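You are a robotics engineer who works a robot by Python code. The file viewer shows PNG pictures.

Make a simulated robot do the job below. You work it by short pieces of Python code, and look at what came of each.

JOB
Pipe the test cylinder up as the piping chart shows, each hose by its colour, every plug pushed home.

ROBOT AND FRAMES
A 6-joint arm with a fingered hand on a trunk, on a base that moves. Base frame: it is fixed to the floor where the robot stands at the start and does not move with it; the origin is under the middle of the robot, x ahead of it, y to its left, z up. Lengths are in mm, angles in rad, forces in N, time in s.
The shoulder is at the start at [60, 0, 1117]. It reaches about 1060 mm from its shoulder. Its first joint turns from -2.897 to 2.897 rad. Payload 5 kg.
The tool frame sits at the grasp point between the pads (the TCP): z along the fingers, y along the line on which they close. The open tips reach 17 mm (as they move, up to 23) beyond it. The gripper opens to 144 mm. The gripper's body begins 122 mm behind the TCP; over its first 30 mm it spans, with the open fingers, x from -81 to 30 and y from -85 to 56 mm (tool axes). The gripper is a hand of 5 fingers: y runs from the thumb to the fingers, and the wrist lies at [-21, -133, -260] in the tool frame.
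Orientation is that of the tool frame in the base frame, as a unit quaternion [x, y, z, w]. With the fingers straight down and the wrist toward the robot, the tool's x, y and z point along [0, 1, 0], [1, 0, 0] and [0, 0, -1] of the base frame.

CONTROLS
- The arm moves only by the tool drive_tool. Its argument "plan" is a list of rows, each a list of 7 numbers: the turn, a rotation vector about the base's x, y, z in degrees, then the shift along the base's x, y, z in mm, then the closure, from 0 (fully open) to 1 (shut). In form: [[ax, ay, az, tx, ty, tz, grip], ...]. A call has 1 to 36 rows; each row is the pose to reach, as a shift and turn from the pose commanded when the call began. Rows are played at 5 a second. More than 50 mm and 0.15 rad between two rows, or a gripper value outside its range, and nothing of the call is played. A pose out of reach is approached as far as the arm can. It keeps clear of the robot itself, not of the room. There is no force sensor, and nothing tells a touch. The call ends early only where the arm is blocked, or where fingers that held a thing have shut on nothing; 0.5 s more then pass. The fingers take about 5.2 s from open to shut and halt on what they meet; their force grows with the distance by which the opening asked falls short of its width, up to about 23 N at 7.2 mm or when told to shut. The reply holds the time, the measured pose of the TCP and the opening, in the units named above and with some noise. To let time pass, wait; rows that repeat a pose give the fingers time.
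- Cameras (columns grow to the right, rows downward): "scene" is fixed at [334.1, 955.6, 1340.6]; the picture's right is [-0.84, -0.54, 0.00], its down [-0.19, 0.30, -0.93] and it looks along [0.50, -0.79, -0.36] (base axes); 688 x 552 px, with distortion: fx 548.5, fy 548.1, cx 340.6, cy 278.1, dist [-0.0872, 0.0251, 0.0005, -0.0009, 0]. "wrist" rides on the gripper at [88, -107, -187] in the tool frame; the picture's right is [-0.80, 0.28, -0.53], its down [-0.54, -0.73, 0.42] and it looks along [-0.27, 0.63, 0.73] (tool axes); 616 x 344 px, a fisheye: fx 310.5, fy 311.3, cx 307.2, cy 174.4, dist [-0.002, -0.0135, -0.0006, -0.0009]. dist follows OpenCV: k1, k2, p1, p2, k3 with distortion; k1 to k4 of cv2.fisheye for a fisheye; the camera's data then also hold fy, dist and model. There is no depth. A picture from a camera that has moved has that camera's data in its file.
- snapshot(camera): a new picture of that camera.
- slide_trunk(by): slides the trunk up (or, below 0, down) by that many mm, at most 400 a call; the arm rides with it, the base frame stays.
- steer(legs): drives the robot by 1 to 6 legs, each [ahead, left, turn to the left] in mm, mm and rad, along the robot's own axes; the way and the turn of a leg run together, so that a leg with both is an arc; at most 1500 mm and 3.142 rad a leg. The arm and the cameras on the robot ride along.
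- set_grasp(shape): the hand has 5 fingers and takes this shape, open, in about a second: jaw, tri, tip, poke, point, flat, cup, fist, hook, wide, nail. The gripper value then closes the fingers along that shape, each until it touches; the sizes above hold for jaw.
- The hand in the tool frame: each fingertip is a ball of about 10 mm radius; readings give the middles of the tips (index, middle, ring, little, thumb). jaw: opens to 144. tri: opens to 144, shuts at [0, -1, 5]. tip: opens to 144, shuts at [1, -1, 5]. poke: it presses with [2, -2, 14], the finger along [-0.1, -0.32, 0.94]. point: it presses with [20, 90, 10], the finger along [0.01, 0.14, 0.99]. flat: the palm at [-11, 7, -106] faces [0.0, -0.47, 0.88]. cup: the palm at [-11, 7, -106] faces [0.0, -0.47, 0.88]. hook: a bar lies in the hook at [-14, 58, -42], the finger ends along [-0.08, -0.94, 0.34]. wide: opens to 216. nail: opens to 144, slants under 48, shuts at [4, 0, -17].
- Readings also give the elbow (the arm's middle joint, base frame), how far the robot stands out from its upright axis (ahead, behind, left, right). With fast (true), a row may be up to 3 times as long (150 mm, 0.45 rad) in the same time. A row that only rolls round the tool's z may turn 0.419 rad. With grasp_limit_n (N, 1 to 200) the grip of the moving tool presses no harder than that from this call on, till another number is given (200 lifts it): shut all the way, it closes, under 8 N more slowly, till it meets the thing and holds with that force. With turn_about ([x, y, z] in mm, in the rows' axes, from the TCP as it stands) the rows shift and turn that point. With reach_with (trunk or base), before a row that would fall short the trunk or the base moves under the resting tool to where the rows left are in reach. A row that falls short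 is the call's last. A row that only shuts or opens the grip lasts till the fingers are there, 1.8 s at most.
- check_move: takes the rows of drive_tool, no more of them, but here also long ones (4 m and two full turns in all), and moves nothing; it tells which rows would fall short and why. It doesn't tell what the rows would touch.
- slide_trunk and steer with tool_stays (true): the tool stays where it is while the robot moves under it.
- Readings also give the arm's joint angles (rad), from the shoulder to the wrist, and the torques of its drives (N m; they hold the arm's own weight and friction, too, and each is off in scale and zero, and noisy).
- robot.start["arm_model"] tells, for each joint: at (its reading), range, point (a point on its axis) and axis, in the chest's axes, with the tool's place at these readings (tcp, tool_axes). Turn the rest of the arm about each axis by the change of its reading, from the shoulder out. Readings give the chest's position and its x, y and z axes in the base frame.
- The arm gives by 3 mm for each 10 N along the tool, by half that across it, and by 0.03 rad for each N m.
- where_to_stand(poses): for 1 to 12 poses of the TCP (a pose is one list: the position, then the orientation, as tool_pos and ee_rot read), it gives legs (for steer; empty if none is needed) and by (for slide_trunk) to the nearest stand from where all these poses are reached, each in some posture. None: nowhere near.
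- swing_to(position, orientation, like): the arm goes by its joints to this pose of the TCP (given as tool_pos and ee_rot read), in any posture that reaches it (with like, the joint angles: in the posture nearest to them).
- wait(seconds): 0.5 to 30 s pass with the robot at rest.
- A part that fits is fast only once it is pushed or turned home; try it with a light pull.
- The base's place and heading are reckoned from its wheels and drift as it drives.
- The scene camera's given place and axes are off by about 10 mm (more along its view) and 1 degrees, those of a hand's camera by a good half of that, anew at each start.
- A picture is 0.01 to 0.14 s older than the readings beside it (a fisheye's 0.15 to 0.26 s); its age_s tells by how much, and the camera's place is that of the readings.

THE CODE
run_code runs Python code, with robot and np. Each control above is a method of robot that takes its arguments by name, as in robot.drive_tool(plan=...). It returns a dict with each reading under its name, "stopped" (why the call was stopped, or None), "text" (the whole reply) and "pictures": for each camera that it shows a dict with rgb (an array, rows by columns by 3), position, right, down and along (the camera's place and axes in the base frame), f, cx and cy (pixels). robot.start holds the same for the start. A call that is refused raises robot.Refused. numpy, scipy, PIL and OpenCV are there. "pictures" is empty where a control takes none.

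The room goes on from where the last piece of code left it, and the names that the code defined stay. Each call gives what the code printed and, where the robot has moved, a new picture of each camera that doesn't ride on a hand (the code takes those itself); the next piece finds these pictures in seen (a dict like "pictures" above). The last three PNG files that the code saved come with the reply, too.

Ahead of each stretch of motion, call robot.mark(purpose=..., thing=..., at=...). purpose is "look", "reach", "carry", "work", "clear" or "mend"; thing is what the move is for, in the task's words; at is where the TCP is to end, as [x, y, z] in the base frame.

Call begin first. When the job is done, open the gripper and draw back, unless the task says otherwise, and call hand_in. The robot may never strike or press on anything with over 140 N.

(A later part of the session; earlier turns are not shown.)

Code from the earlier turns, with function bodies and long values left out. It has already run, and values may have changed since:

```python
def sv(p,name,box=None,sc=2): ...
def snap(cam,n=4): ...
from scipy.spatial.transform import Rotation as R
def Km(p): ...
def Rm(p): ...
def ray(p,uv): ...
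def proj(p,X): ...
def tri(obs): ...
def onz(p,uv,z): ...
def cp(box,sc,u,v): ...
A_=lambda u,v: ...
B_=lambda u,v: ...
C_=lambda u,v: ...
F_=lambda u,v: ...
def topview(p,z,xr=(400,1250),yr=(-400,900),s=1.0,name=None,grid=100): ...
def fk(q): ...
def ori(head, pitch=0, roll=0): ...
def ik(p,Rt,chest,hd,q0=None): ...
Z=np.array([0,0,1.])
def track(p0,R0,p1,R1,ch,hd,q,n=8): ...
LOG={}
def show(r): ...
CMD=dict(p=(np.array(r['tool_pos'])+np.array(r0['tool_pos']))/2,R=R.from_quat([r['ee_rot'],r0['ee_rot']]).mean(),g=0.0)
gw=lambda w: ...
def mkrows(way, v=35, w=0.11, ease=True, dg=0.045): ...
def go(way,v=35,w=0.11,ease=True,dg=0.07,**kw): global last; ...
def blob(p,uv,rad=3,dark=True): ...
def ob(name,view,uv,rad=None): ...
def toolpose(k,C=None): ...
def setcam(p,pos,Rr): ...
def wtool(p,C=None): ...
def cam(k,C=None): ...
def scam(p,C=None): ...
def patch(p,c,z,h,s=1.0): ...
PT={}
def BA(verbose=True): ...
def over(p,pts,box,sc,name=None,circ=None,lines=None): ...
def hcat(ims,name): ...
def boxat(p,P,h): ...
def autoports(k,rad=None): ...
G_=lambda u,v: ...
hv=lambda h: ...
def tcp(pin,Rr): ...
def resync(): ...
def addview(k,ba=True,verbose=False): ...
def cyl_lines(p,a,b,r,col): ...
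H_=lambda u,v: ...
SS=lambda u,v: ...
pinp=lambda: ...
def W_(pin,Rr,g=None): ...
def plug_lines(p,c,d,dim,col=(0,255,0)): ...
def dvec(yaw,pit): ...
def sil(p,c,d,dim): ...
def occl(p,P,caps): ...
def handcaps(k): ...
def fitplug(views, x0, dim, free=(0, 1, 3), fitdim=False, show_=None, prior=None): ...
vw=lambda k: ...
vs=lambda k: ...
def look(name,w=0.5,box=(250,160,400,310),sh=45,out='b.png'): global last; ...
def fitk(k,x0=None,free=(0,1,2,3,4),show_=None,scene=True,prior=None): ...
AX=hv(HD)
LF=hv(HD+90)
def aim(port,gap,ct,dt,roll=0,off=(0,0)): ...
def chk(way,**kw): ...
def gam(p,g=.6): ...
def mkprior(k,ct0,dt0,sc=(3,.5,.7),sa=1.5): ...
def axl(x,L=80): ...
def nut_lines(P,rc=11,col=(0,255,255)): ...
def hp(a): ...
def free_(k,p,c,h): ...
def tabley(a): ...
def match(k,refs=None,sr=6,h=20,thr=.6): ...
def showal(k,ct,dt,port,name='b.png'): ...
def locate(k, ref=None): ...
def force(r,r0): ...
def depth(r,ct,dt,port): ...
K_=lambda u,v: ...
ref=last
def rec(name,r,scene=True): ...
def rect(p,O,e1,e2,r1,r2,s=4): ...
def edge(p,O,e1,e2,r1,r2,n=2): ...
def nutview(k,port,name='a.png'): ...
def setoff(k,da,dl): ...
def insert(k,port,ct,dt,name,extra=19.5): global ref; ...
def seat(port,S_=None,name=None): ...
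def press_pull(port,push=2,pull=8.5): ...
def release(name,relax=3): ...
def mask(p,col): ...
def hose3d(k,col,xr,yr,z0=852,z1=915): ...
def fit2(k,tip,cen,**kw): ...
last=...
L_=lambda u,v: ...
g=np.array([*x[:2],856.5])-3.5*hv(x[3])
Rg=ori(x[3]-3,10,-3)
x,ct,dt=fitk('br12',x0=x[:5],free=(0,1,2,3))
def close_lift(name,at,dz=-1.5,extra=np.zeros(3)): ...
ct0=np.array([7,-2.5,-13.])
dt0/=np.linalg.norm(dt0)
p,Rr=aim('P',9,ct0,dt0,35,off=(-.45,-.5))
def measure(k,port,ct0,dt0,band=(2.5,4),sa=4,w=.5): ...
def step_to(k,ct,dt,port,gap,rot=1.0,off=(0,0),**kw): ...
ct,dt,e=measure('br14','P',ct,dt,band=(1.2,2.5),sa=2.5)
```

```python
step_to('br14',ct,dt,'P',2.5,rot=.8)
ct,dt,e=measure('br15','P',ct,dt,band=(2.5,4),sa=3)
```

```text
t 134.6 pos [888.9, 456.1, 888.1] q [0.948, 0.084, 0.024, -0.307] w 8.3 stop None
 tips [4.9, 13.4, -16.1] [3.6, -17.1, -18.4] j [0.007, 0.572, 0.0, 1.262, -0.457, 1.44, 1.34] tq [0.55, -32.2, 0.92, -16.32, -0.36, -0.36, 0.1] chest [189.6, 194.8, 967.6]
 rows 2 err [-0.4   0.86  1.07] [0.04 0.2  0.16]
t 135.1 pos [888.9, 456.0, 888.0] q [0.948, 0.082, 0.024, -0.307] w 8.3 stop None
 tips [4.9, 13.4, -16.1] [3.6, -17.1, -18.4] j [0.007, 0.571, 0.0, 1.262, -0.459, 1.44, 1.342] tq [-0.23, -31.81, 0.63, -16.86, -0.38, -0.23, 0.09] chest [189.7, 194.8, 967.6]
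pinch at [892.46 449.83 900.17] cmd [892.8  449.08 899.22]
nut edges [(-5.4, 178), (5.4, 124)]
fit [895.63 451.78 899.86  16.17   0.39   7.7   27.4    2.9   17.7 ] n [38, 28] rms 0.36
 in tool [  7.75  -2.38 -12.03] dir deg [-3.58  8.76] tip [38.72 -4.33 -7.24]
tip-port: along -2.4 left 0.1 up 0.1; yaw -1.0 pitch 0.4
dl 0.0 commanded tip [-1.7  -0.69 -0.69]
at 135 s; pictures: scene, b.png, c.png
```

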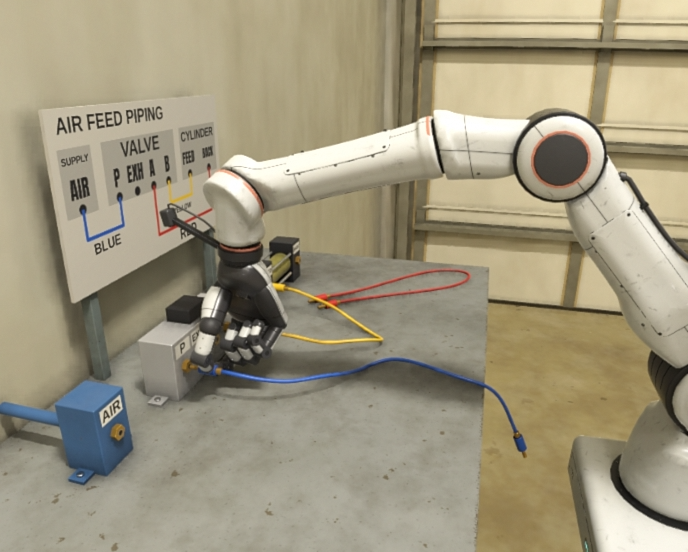

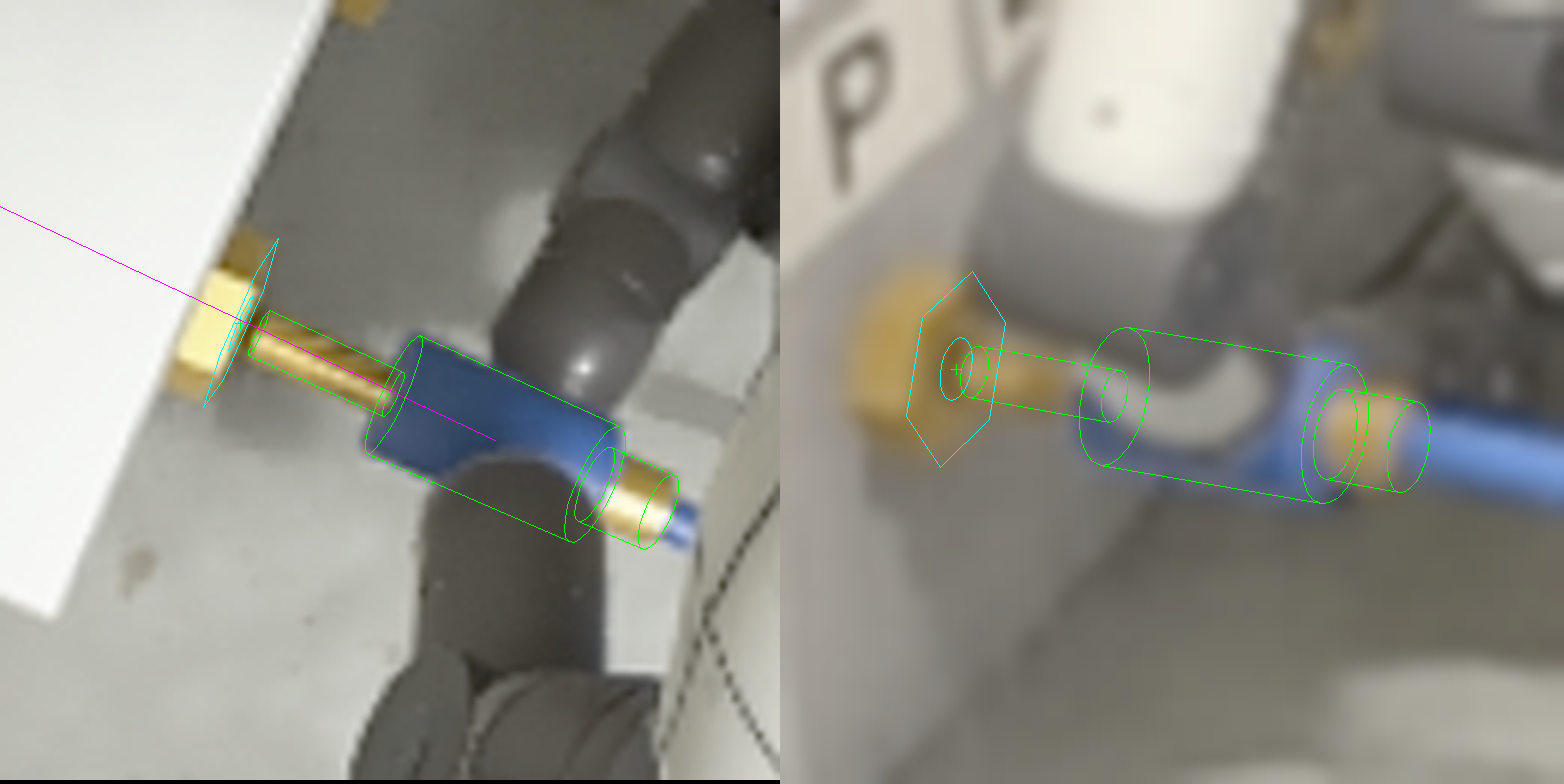

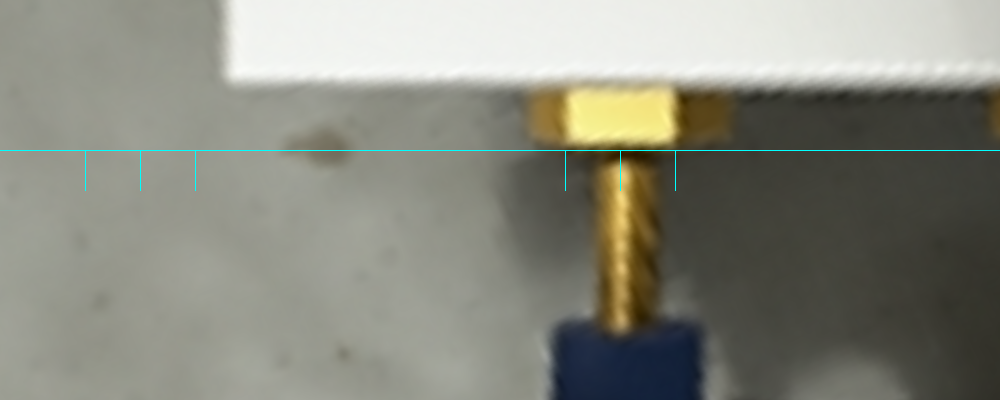

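```python
def enter(k,port,name,adv=7.5,corr=(0,0)):
    global ref,ct0,dt0
    ref=last; ct0,dt0=ct,dt
    robot.mark(purpose='work',thing=name,at=[float(v) for v in (CMD['p']+(adv+15)*AX).round()])
    c_=corr[0]*LF+corr[1]*Z
    r=go([(CMD['p']+1*AX+c_,None,None),(CMD['p']+adv*AX+c_,None,None)],v=2.6,ease=False); print('F',force(r,ref),depth(r,ct0,dt0,port))
    look(k,w=0,out=None); showal(k,ct0,dt0,port)
enter('br16','P','blue hose plug, pushed home in P')
```

```text
t 135.9 pos [895.7, 457.4, 886.6] q [0.948, 0.081, 0.024, -0.306] w 8.3 stop None
 tips [4.9, 13.4, -16.1] [3.6, -17.1, -18.4] j [0.007, 0.595, 0.0, 1.227, -0.466, 1.457, 1.335] tq [1.18, -32.88, 1.35, -17.15, -0.22, -0.93, 0.14] chest [189.6, 194.8, 967.6]
 rows 3 err [-0.76 -0.06 -0.43] [-0.06  0.29 -0.17]
F [ 3.31 -0.15 -0.21] [ 5.1  -0.64 -1.31]
pinch at [899.25 451.25 898.78] cmd [899.97 451.3  899.22]
tip-port: along 5.1 left -0.6 up -1.3; yaw -1.1 pitch 0.4
at 136 s; pictures: scene, b.png
```

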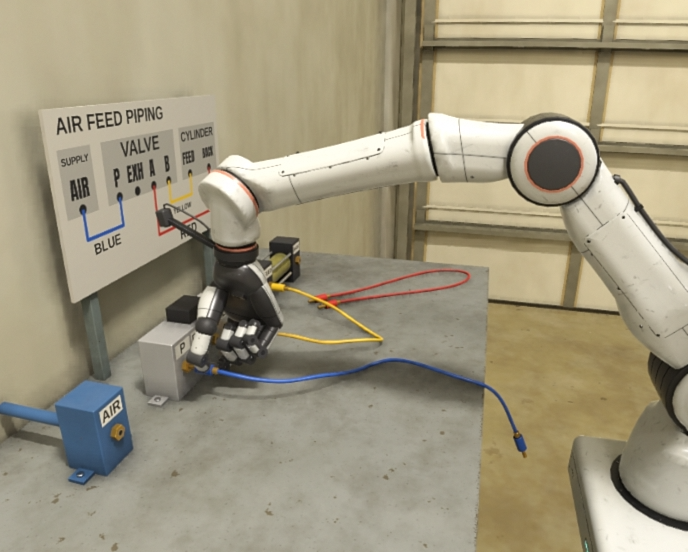

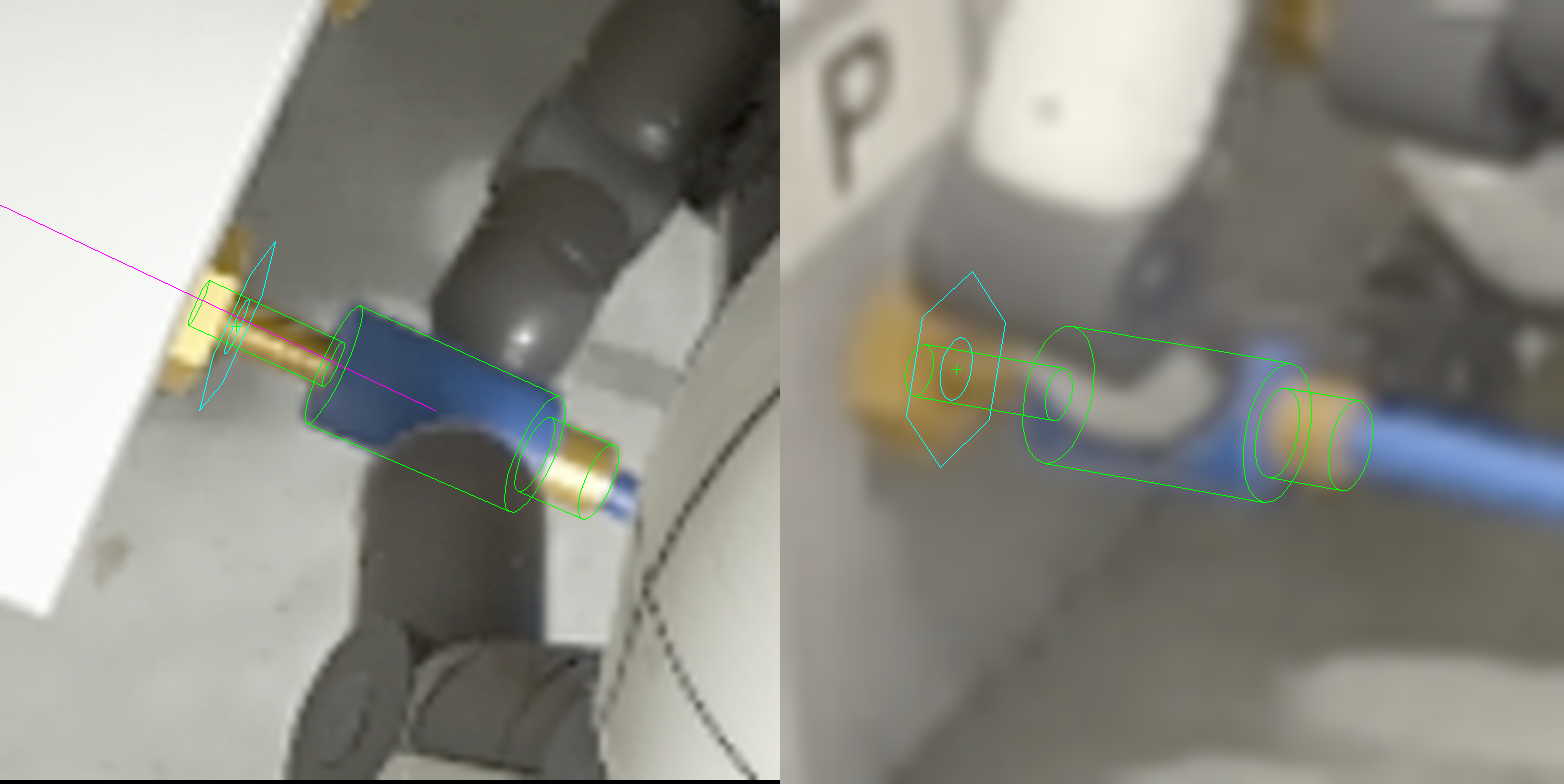

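```python
def home(k,port,adv=19.5,corr=(0,0)):
    c_=corr[0]*LF+corr[1]*Z
    r=go([(CMD['p']+3*AX+c_,None,None),(CMD['p']+adv*AX+c_,None,None)],v=3.4,ease=False,grasp_limit_n=200); print('F',force(r,ref),depth(r,ct0,dt0,port))
    look(k,w=0,out=None); showal(k,ct0,dt0,port); seat(port,LOG[k]['S'],'a.png')
home('br17','P',corr=(0,.5))
```

```text
t 137.5 pos [911.2, 462.6, 888.1] q [0.948, 0.079, 0.025, -0.307] w 8.4 stop None
 tips [4.9, 13.4, -16.1] [2.3, -16.7, -19.2] j [0.009, 0.653, 0.0, 1.134, -0.482, 1.501, 1.321] tq [-0.55, -34.27, 1.1, -21.54, 0.25, -3.5, 0.59] chest [188.8, 194.7, 967.5]
 rows 6 err [-3.89 -0.63  0.57] [ 0.06  0.26 -0.42]
F [17.13  1.95 -0.19] [21.4  -0.44  0.22]
pinch at [914.71 456.4  900.27] cmd [918.59 457.06 899.72]
tip-port: along 21.4 left -0.4 up 0.2; yaw -1.4 pitch 0.4
at 138 s; pictures: scene, b.png, a.png
```

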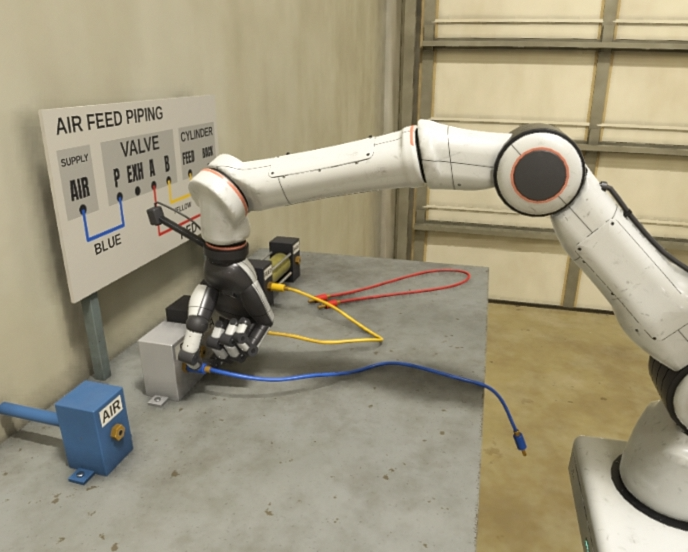

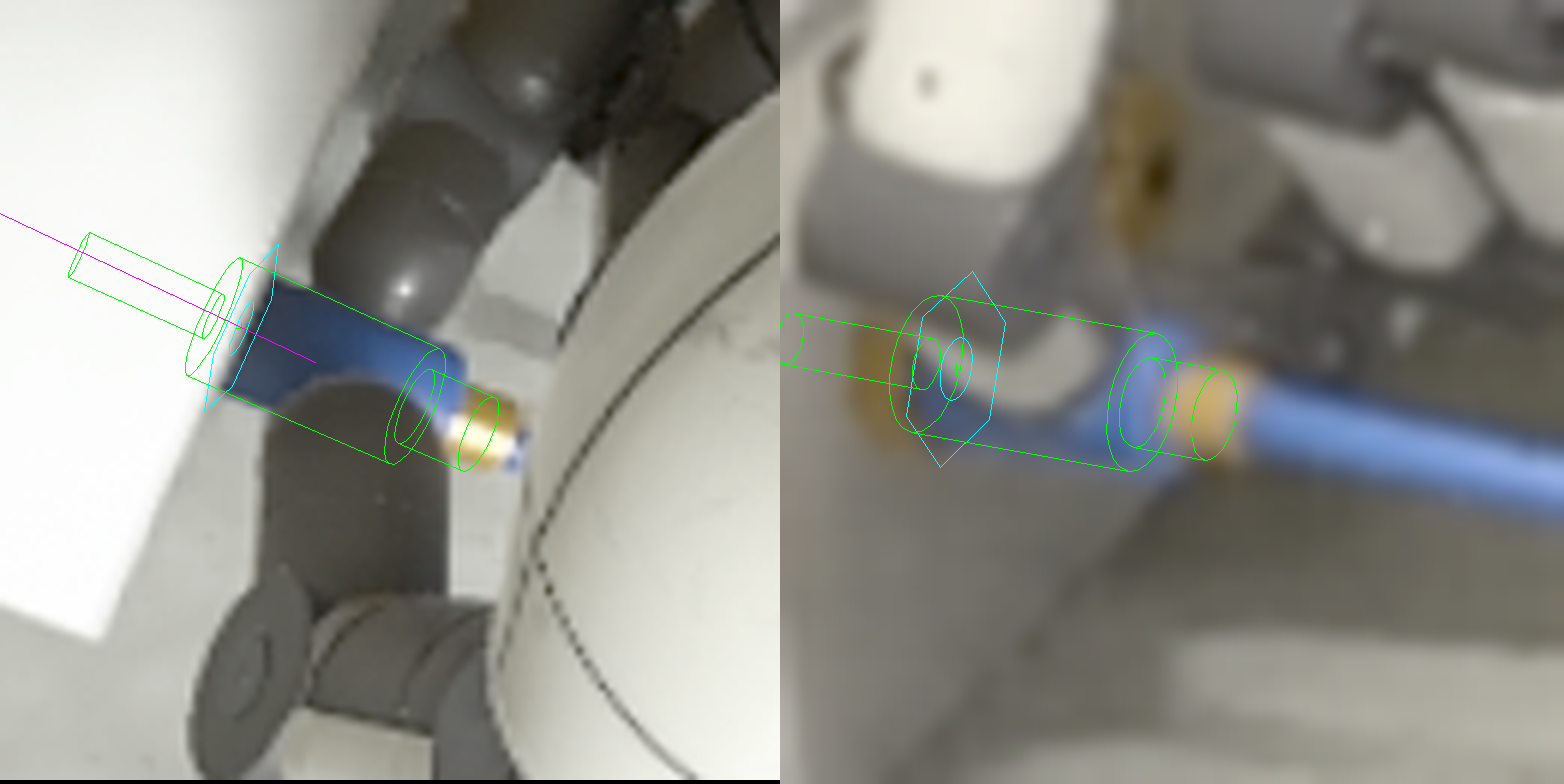

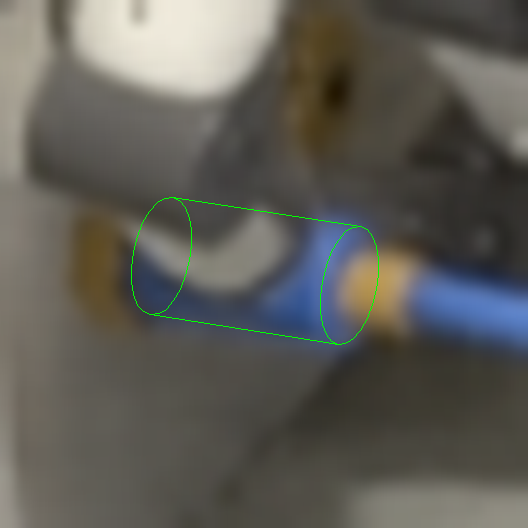

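```python
def pull(port,d=8):
    a=seat(port); r=go([(CMD['p']-d*AX,None,None)],v=4.6,ease=False); print('F',force(r,ref),depth(r,ct0,dt0,port)); hcat([a,seat(port)],'a.png')
pull('P',9)
Sn=snap('scene',10); topview(scam(Sn),853.5,(450,1100),(-350,750),1.3,'b.png',grid=50)
for uv in ((486,386),(470,380),(450,374),(430,368),(410,364),(390,363)): print(onz(scam(Sn),np.array(uv,float),853.5))
sv(Sn,'c.png',(360,330,560,470),6)
```

```text
t 138.5 pos [908.5, 461.9, 888.1] q [0.948, 0.083, 0.027, -0.307] w 7.9 stop None
 tips [5.0, 11.8, -15.8] [3.7, -17.0, -18.6] j [0.009, 0.632, 0.0, 1.166, -0.475, 1.48, 1.325] tq [0.19, -32.27, 0.74, -14.74, -0.46, 1.28, -0.13] chest [190.0, 195.1, 967.8]
 rows 2 err [2.01 1.33 0.57] [ 0.07 -0.09 -0.06]
F [-8.07 -0.55  1.27] [18.59 -0.06  0.45]
[536.44 193.51 853.5 ]
[565.32 189.41 853.5 ]
[601.01 188.77 853.5 ]
[637.99 188.15 853.5 ]
[673.28 193.94 853.5 ]
[704.47 209.39 853.5 ]
at 138 s; pictures: scene, a.png, b.png, c.png
```

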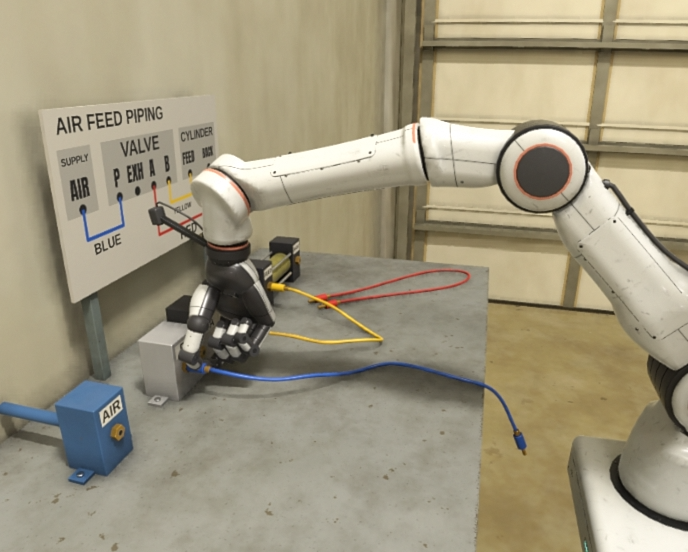

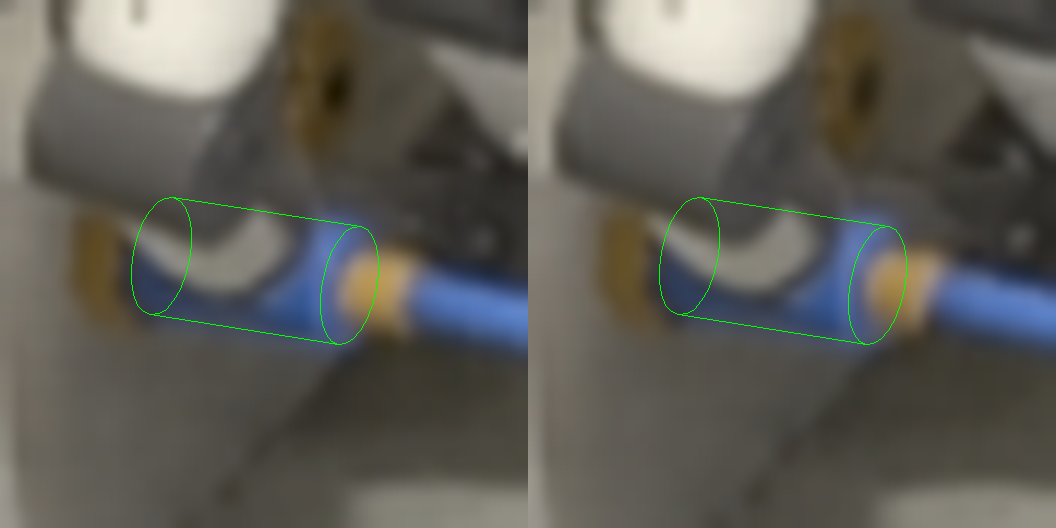

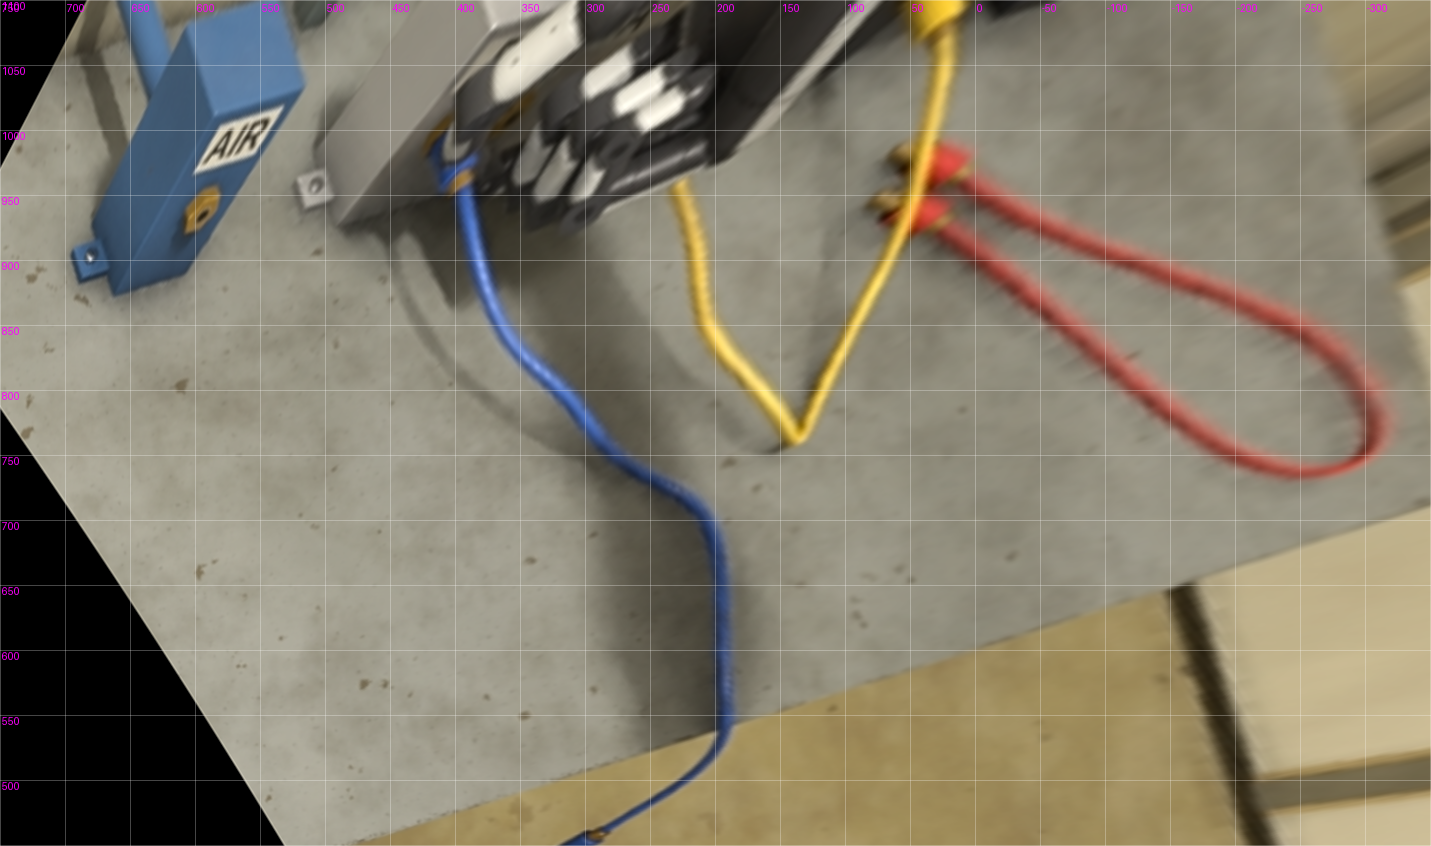

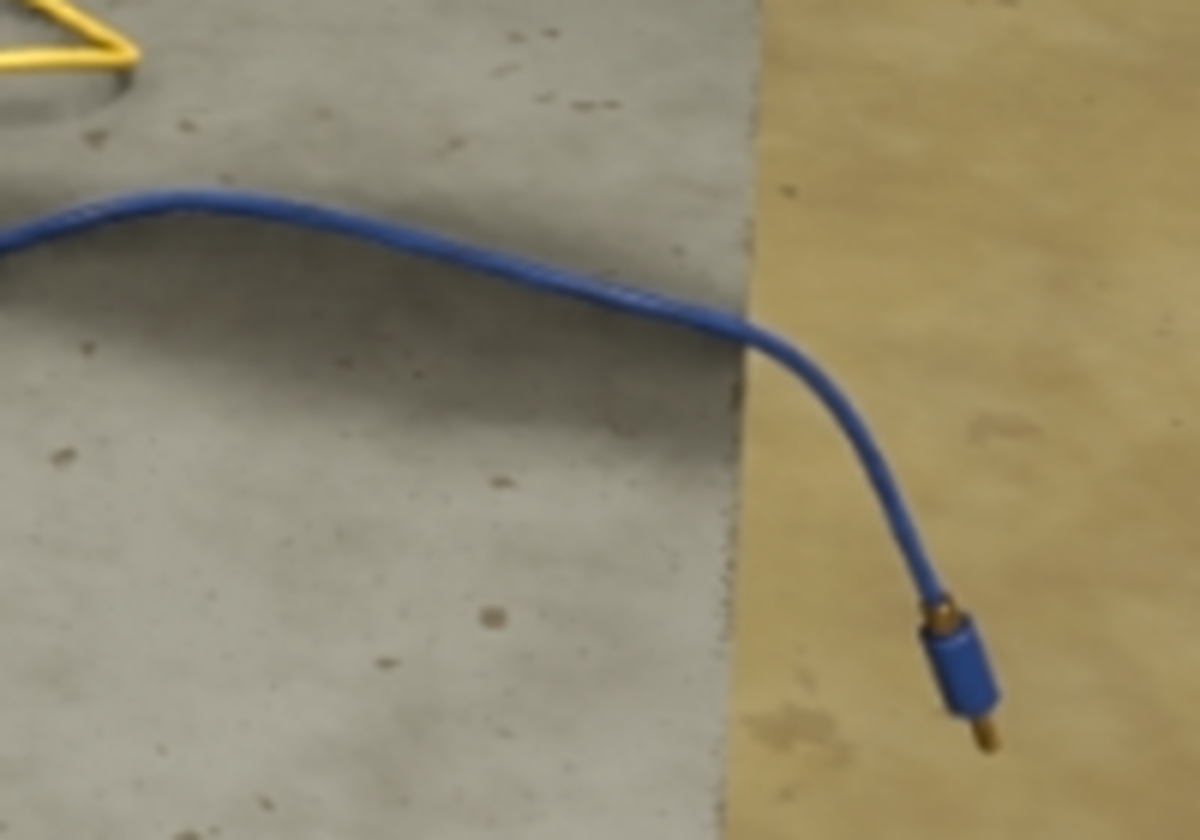

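```python
w1=(CMD['p']+CMD['R'].apply([-4,0,-24]),None,None)
wayA=[w1,([840,400,945],ori(12,5,20),None),W_([585,199,890],ori(0,0,-3),gw(22))]
wayB=[W_([585,199,858],ori(0,0,-3)),W_([610,230,1030],ori(-15,0,5)),W_([660,440,1060],ori(-55,0,10)),W_([660,500,1040],ori(-65,0,10)),W_([680,400,930],ori(-70,0,5)),W_([690,340,862],ori(-70,0,0))]
def chk2(way,n=6):
    q=np.array(last['joint angles']); ch=np.array(last['chest position']); p0,R0=CMD['p'],CMD['R']
    for p,Rr,g in way:
        Rr=Rr or R0; q,e,m=track(p0,R0,p,Rr,ch,.3187,q,n); print(q,e,m); p0,R0=p,Rr
chk2([(p,Rr if Rr is not None else CMD['R'],g) for p,Rr,g in wayA+wayB])
```

```text
[ 0.03  0.59  0.    1.19 -0.48  1.5   1.29] 0.0 1.48
[-0.06  0.4   0.    1.38 -0.8   1.62  1.36] 0.0 1.52
[-0.07 -0.18  0.    2.33 -1.14  1.61  1.75] 0.0 1.57
[-0.07 -0.12  0.    2.37 -1.11  1.52  1.85] 0.0 1.52
[-0.02 -0.17  0.    1.92 -1.19  2.12  1.45] 0.0 1.61
[-0.24  0.31  0.    1.28 -1.21  2.74  1.9 ] 0.0 2.23
[-0.3   0.43  0.    1.16 -1.06  2.71  2.19] 0.0 2.71
[-0.12  0.42  0.    1.46 -0.79  2.29  2.39] 0.0 2.29
[-0.02  0.51  0.    1.52 -0.77  2.18  2.36] 0.0 2.18
at 138 s; pictures: none, as the robot has not moved
```

```python
w1=release('blue hose plug in P')
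robot.mark(purpose='mend',thing='blue hose, its end hanging over the bench edge',at=[580,199,845])
go([w1,([840,400,945],ori(12,5,20),None),W_([585,199,890],ori(0,0,-3),gw(22))])
look('h1',out=None); sv(LOG['h1']['W'],'a.png')
P,w=hose3d('h1','b',(540,700),(160,260),851,885)
for xx in range(550,700,15):
    m=(abs(P[:,0]-xx)<2)&(w>12)
    if m.any(): print(np.average(P[m],0,w[m]))
```

```text
t 139.1 pos [910.2, 461.3, 889.3] q [0.948, 0.084, 0.026, -0.307] w 9.8 stop None
 tips [5.3, 13.9, -15.9] [3.9, -18.2, -19.1] j [0.009, 0.637, 0.0, 1.155, -0.478, 1.489, 1.319] tq [-0.73, -32.36, 0.38, -16.34, -0.18, -0.11, 0.04] chest [189.1, 195.1, 966.3]
 rows 1 err [ 0.84 -0.15  1.77] [ 0.05 -0.02  0.09]
t 139.8 pos [910.0, 461.7, 888.8] q [0.948, 0.083, 0.026, -0.307] w 26.3 stop None
 tips [2.4, 22.9, -16.0] [3.1, -24.8, -18.2] j [0.007, 0.637, 0.0, 1.157, -0.476, 1.487, 1.321] tq [0.25, -34.02, 0.4, -16.57, -0.33, -0.42, 0.03] chest [189.0, 195.1, 966.3]
 rows 1 err [0.64 0.25 1.27] [ 0.06  0.01 -0.02]
t 143.8 pos [580.7, 197.4, 879.0] q [1.0, 0.0, -0.002, 0.026] w 22.8 stop None
 tips [3.7, 21.2, -16.3] [2.4, -22.3, -17.7] j [-0.072, -0.176, 0.0, 2.325, -1.138, 1.621, 1.738] tq [-0.75, -10.91, 1.49, -14.16, -1.77, 0.39, 0.21] chest [189.3, 195.1, 968.6]
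 rows 15 err [-0.5  0.6  2.4] [ 0.02  0.23 -0.01]
t 144.3 pos [582.6, 196.7, 878.1] q [1.0, 0.0, -0.002, 0.026] w 22.8 stop None
 tips [3.7, 21.2, -16.3] [2.4, -22.3, -17.7] j [-0.07, -0.175, 0.0, 2.325, -1.136, 1.618, 1.738] tq [0.11, -10.4, 1.46, -14.05, -1.8, 0.51, 0.1] chest [189.4, 195.1, 968.6]
pinch at [586.45 198.89 891.49] cmd [585. 199. 890.]
[549.57 199.81 859.36]
[594.28 213.4  863.6 ]
[610.3  220.87 869.85]
[624.79 220.24 869.44]
[639.74 220.18 868.51]
[654.77 220.38 868.24]
[669.75 219.82 866.35]
[684.74 220.   863.85]
at 144 s; pictures: scene, a.png
```

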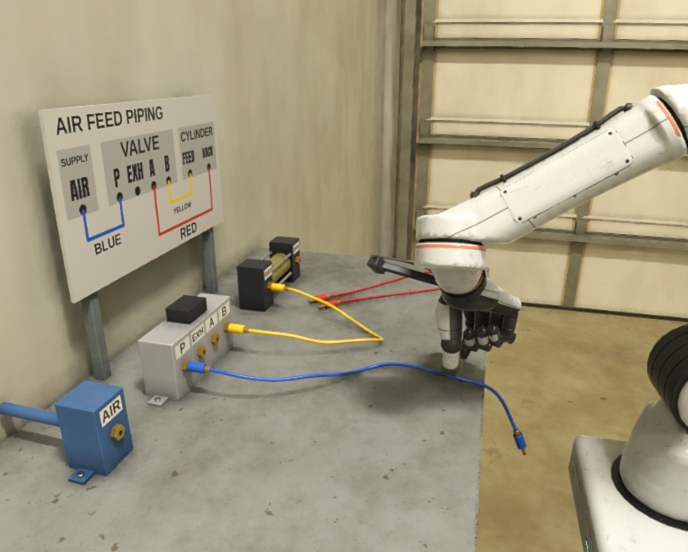

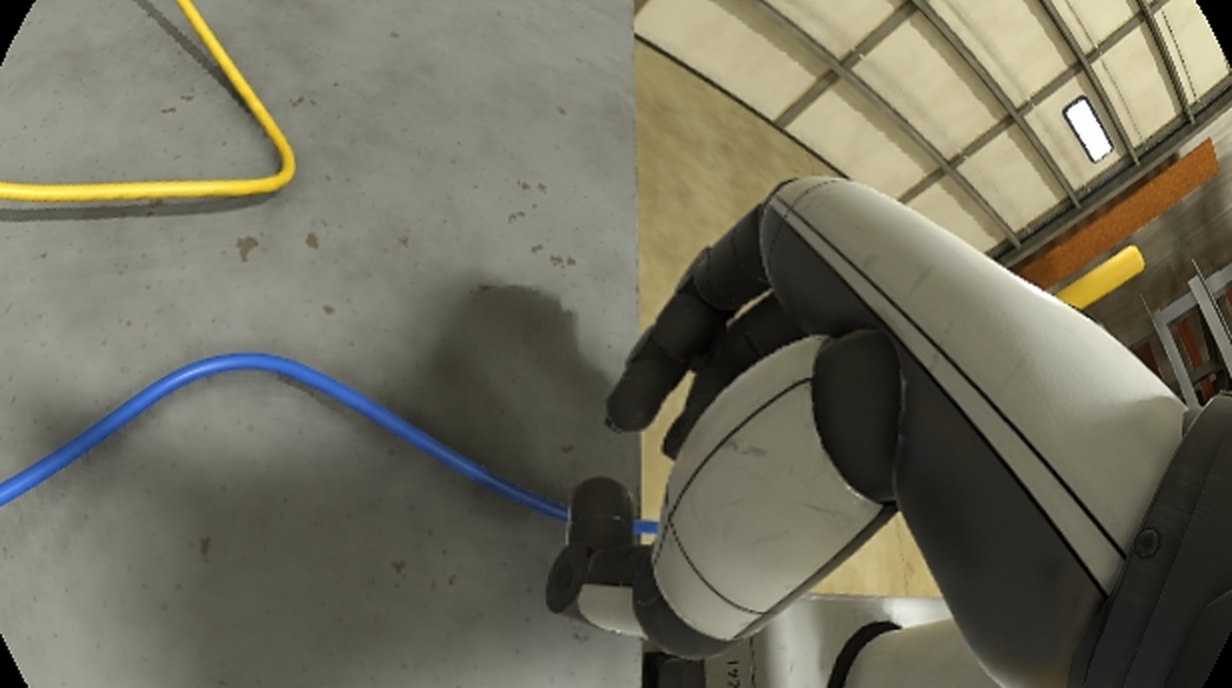

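```python
Rg=ori(12,0,-3)
go([W_([594,215,882],Rg),W_([596,217,864.5],Rg)],v=12)
look('h2',w=0,out='a.png')
r=go([(None,None,1.0)],dg=1,grasp_limit_n=7)
look('h3',w=0)
```

```text
t 145.6 pos [592.6, 214.8, 852.6] q [0.994, 0.105, 0.003, 0.027] w 22.8 stop None
 tips [3.7, 21.2, -16.3] [2.4, -22.3, -17.7] j [-0.126, -0.169, 0.0, 2.393, -1.145, 1.445, 1.759] tq [1.04, -11.21, 0.9, -13.17, -1.86, 0.39, 0.08] chest [189.3, 195.1, 968.6]
 rows 4 err [-0.14  0.75  1.5 ] [-0.11 -0.04  0.06]
pinch at [595.85 217.78 866.  ] cmd [596.  217.  864.5]
t 147.5 pos [592.5, 215.1, 852.4] q [0.994, 0.104, 0.003, 0.027] w 0.0 stop None
 tips [6.1, 8.0, -15.1] [3.8, -13.5, -17.1] j [-0.127, -0.169, 0.0, 2.393, -1.145, 1.445, 1.759] tq [0.29, -11.01, 0.95, -13.68, -1.77, 0.43, 0.2] chest [189.3, 195.1, 968.6]
 rows 1 err [-0.24  1.05  1.3 ] [-0.11 -0.04 -0.05]
pinch at [595.76 218.07 865.8 ] cmd [596.  217.  864.5]
at 148 s; pictures: scene, a.png, b.png
```

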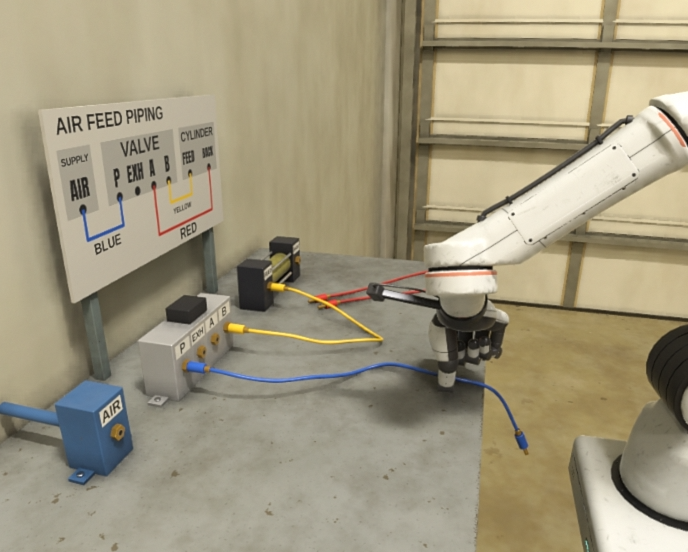

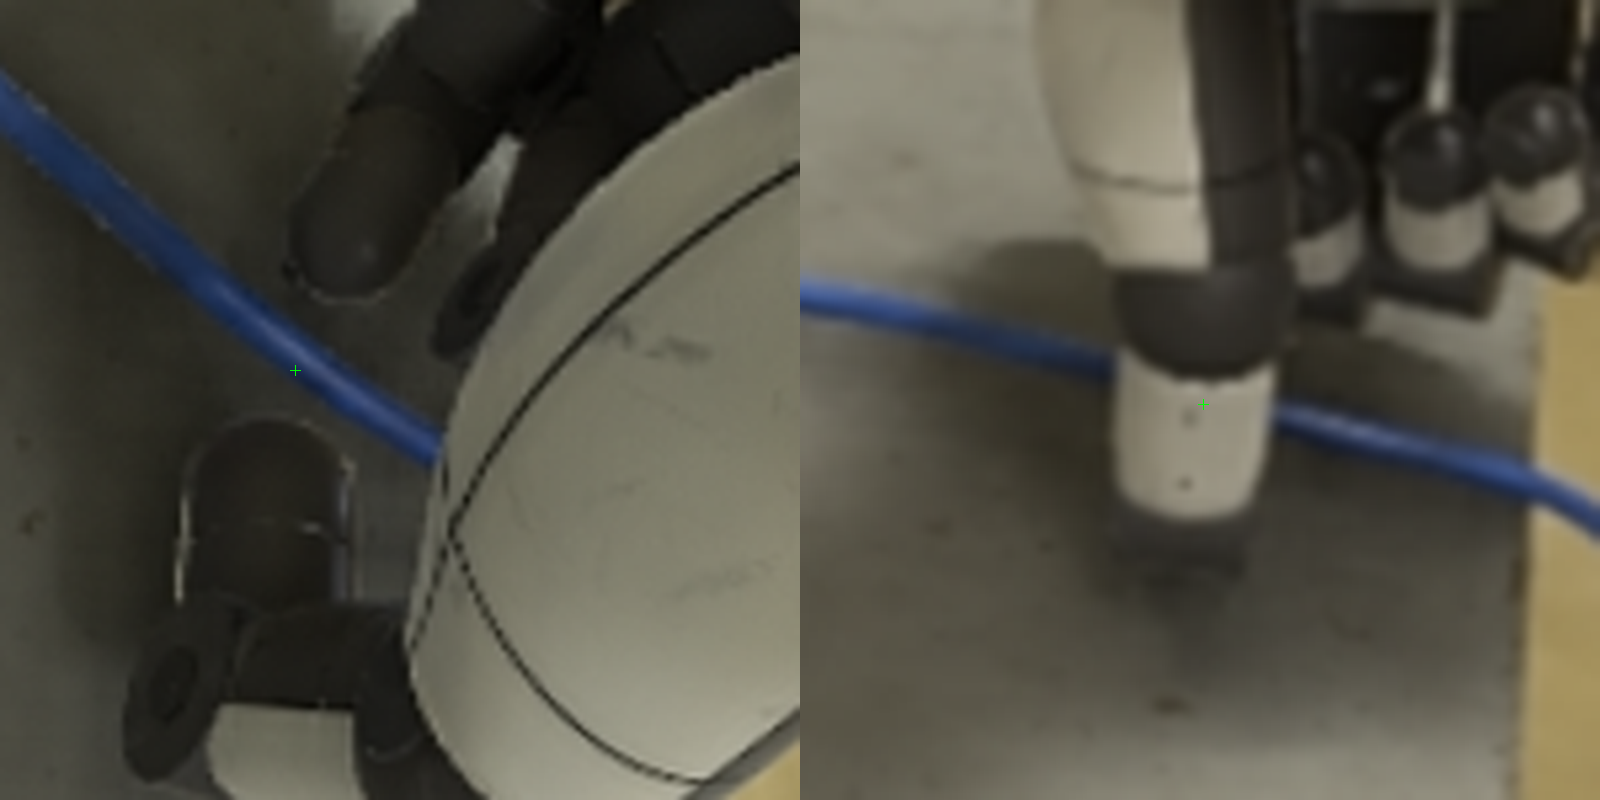

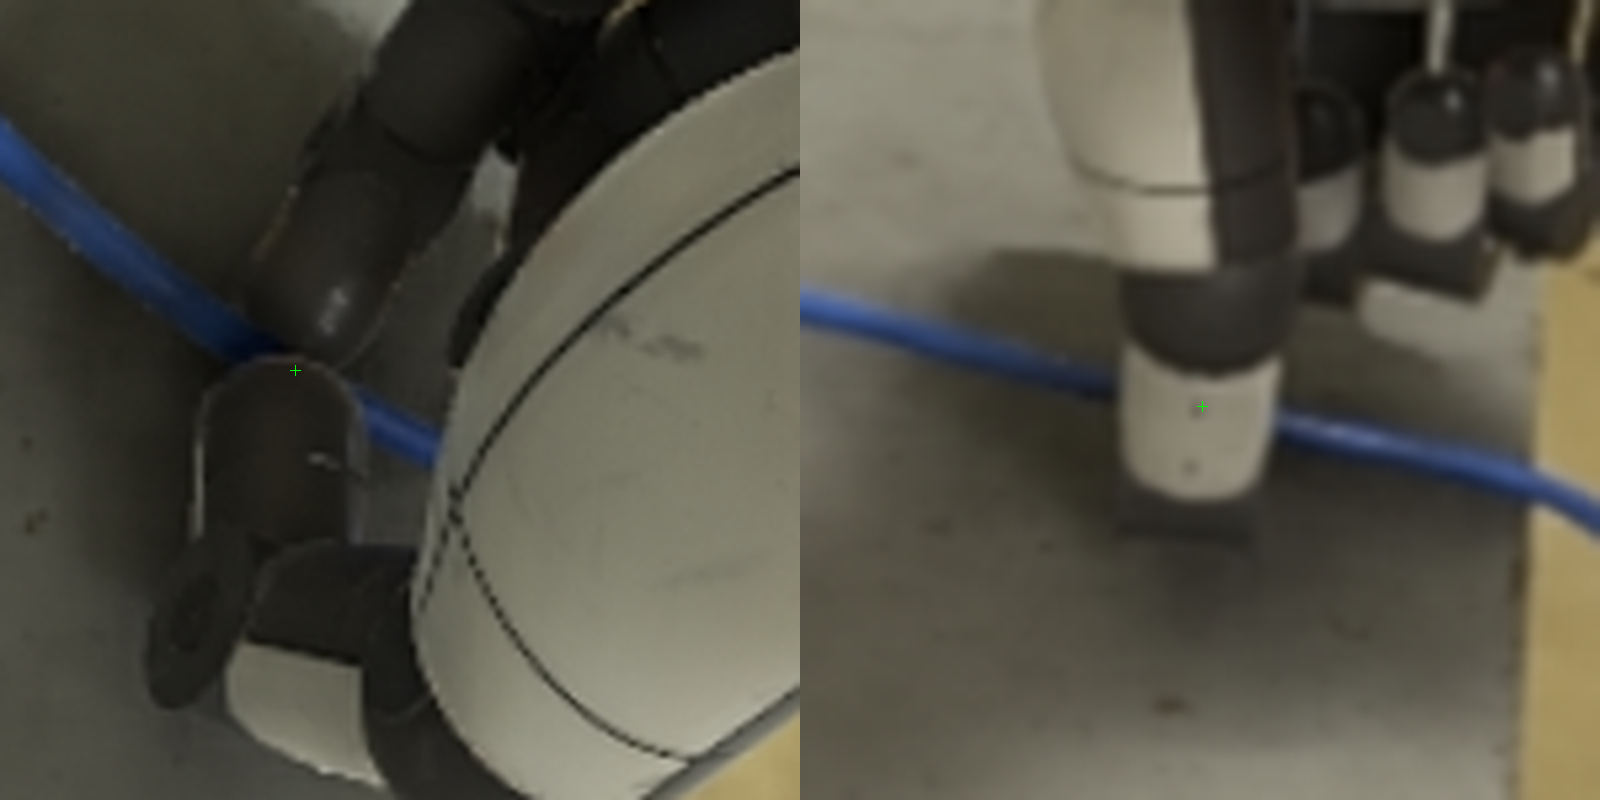

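```python
robot.mark(purpose='mend',thing='blue hose end, laid back on the bench',at=[690,350,860])
way=[W_([610,235,940],ori(8,0,0)),W_([640,295,1055],ori(-15,0,12)),W_([680,470,1065],ori(-62,0,28))]
chk2(way)
go(way,v=30)
look('h4',w=0,out=None); sv(LOG['h4']['W'],'a.png')
```

```text
[-0.11 -0.21 -0.    2.21 -1.13  1.67  1.56] 0.0 1.47
[-0.08 -0.08  0.    1.75 -1.1   2.16  1.46] 0.0 1.75
[-0.26  0.16  0.    1.42 -0.71  2.12  2.51] 0.0 2.12
t 152.5 pos [682.3, 475.9, 1051.9] q [0.833, -0.499, 0.123, -0.206] w 0.0 stop None
 tips [6.1, 8.0, -15.1] [3.8, -13.5, -17.1] j [-0.264, 0.164, 0.0, 1.417, -0.719, 2.135, 2.498] tq [-0.12, -21.88, 1.16, -15.34, 0.14, 0.59, 0.11] chest [187.4, 195.1, 967.4]
 rows 18 err [-0.34  0.19 -0.48] [-0.08  0.23  0.16]
pinch at [ 679.73  470.19 1064.54] cmd [ 680.  470. 1065.]
at 155 s; pictures: scene, a.png
```

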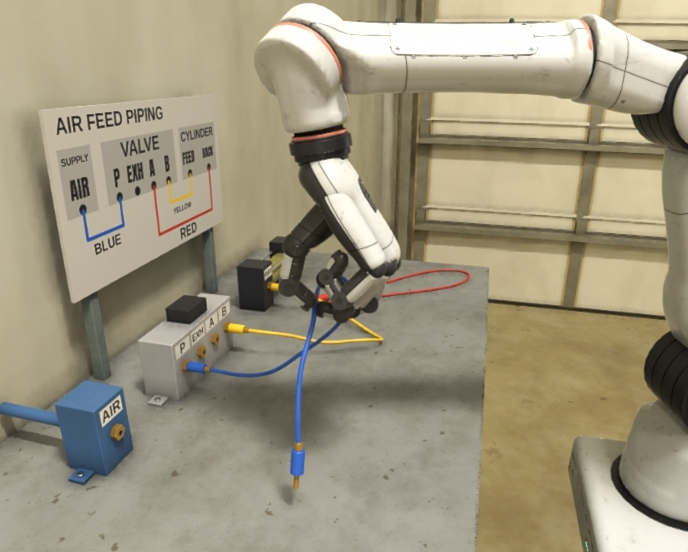

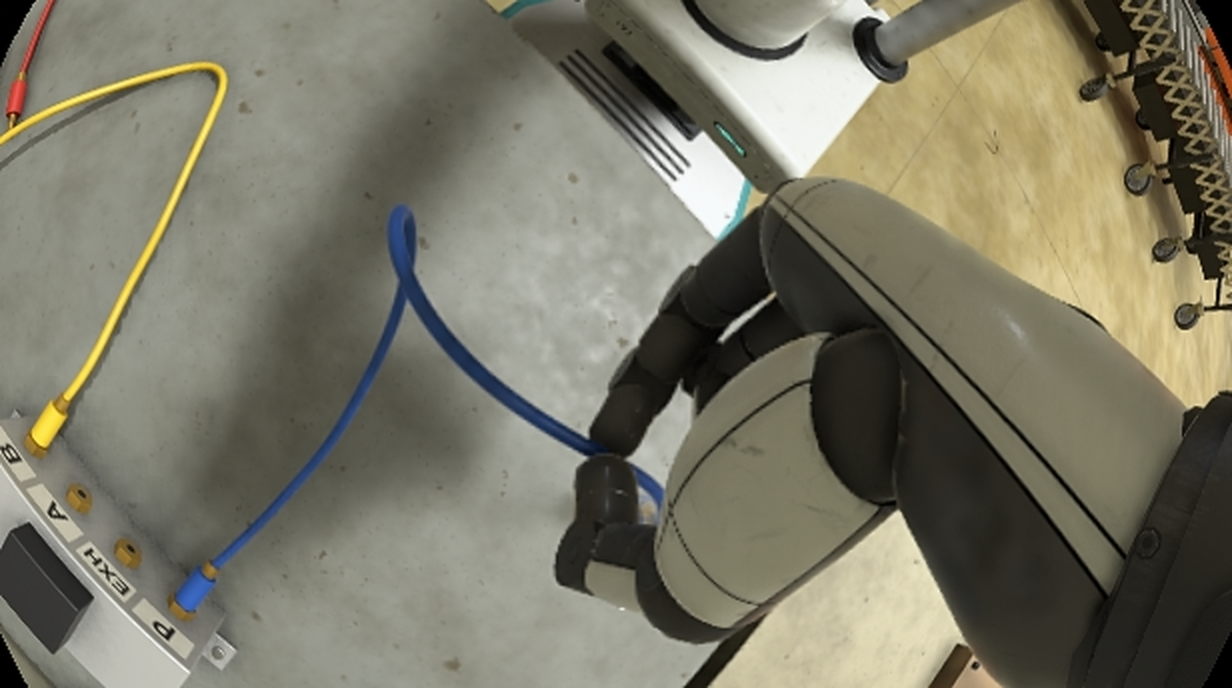

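```python
print(onz(cam('S'),np.array([297.,497]),850))
way=[W_([668,410,1020],ori(-66,0,27)),W_([640,335,930],ori(-72,0,23)),W_([630,305,869],ori(-74,0,17))]
chk2(way)
go(way,v=24)
look('h5',w=0,out=None); sv(LOG['h5']['S'],'a.png',(180,300,480,552),4)
```

```text
[649.63 555.6  850.  ]
[-0.17  0.07  0.    1.65 -0.63  1.96  2.57] 0.0 1.96
[-0.04  0.01  0.    1.93 -0.52  1.74  2.65] 0.0 1.74
[ 0.02  0.1   0.    1.99 -0.5   1.67  2.65] 0.0 1.67
t 158.5 pos [629.8, 309.8, 857.8] q [0.791, -0.594, 0.086, -0.118] w 0.0 stop None
 tips [6.1, 8.0, -15.1] [3.8, -13.5, -17.1] j [0.026, 0.096, 0.0, 1.995, -0.503, 1.681, 2.639] tq [0.14, -18.13, 0.34, -13.92, -0.14, 1.23, 0.24] chest [187.4, 194.7, 967.4]
 rows 13 err [-1.57  0.45  2.15] [0.17 0.27 0.23]
pinch at [628.5  305.41 871.14] cmd [630. 305. 869.]
at 159 s; pictures: scene, a.png
```

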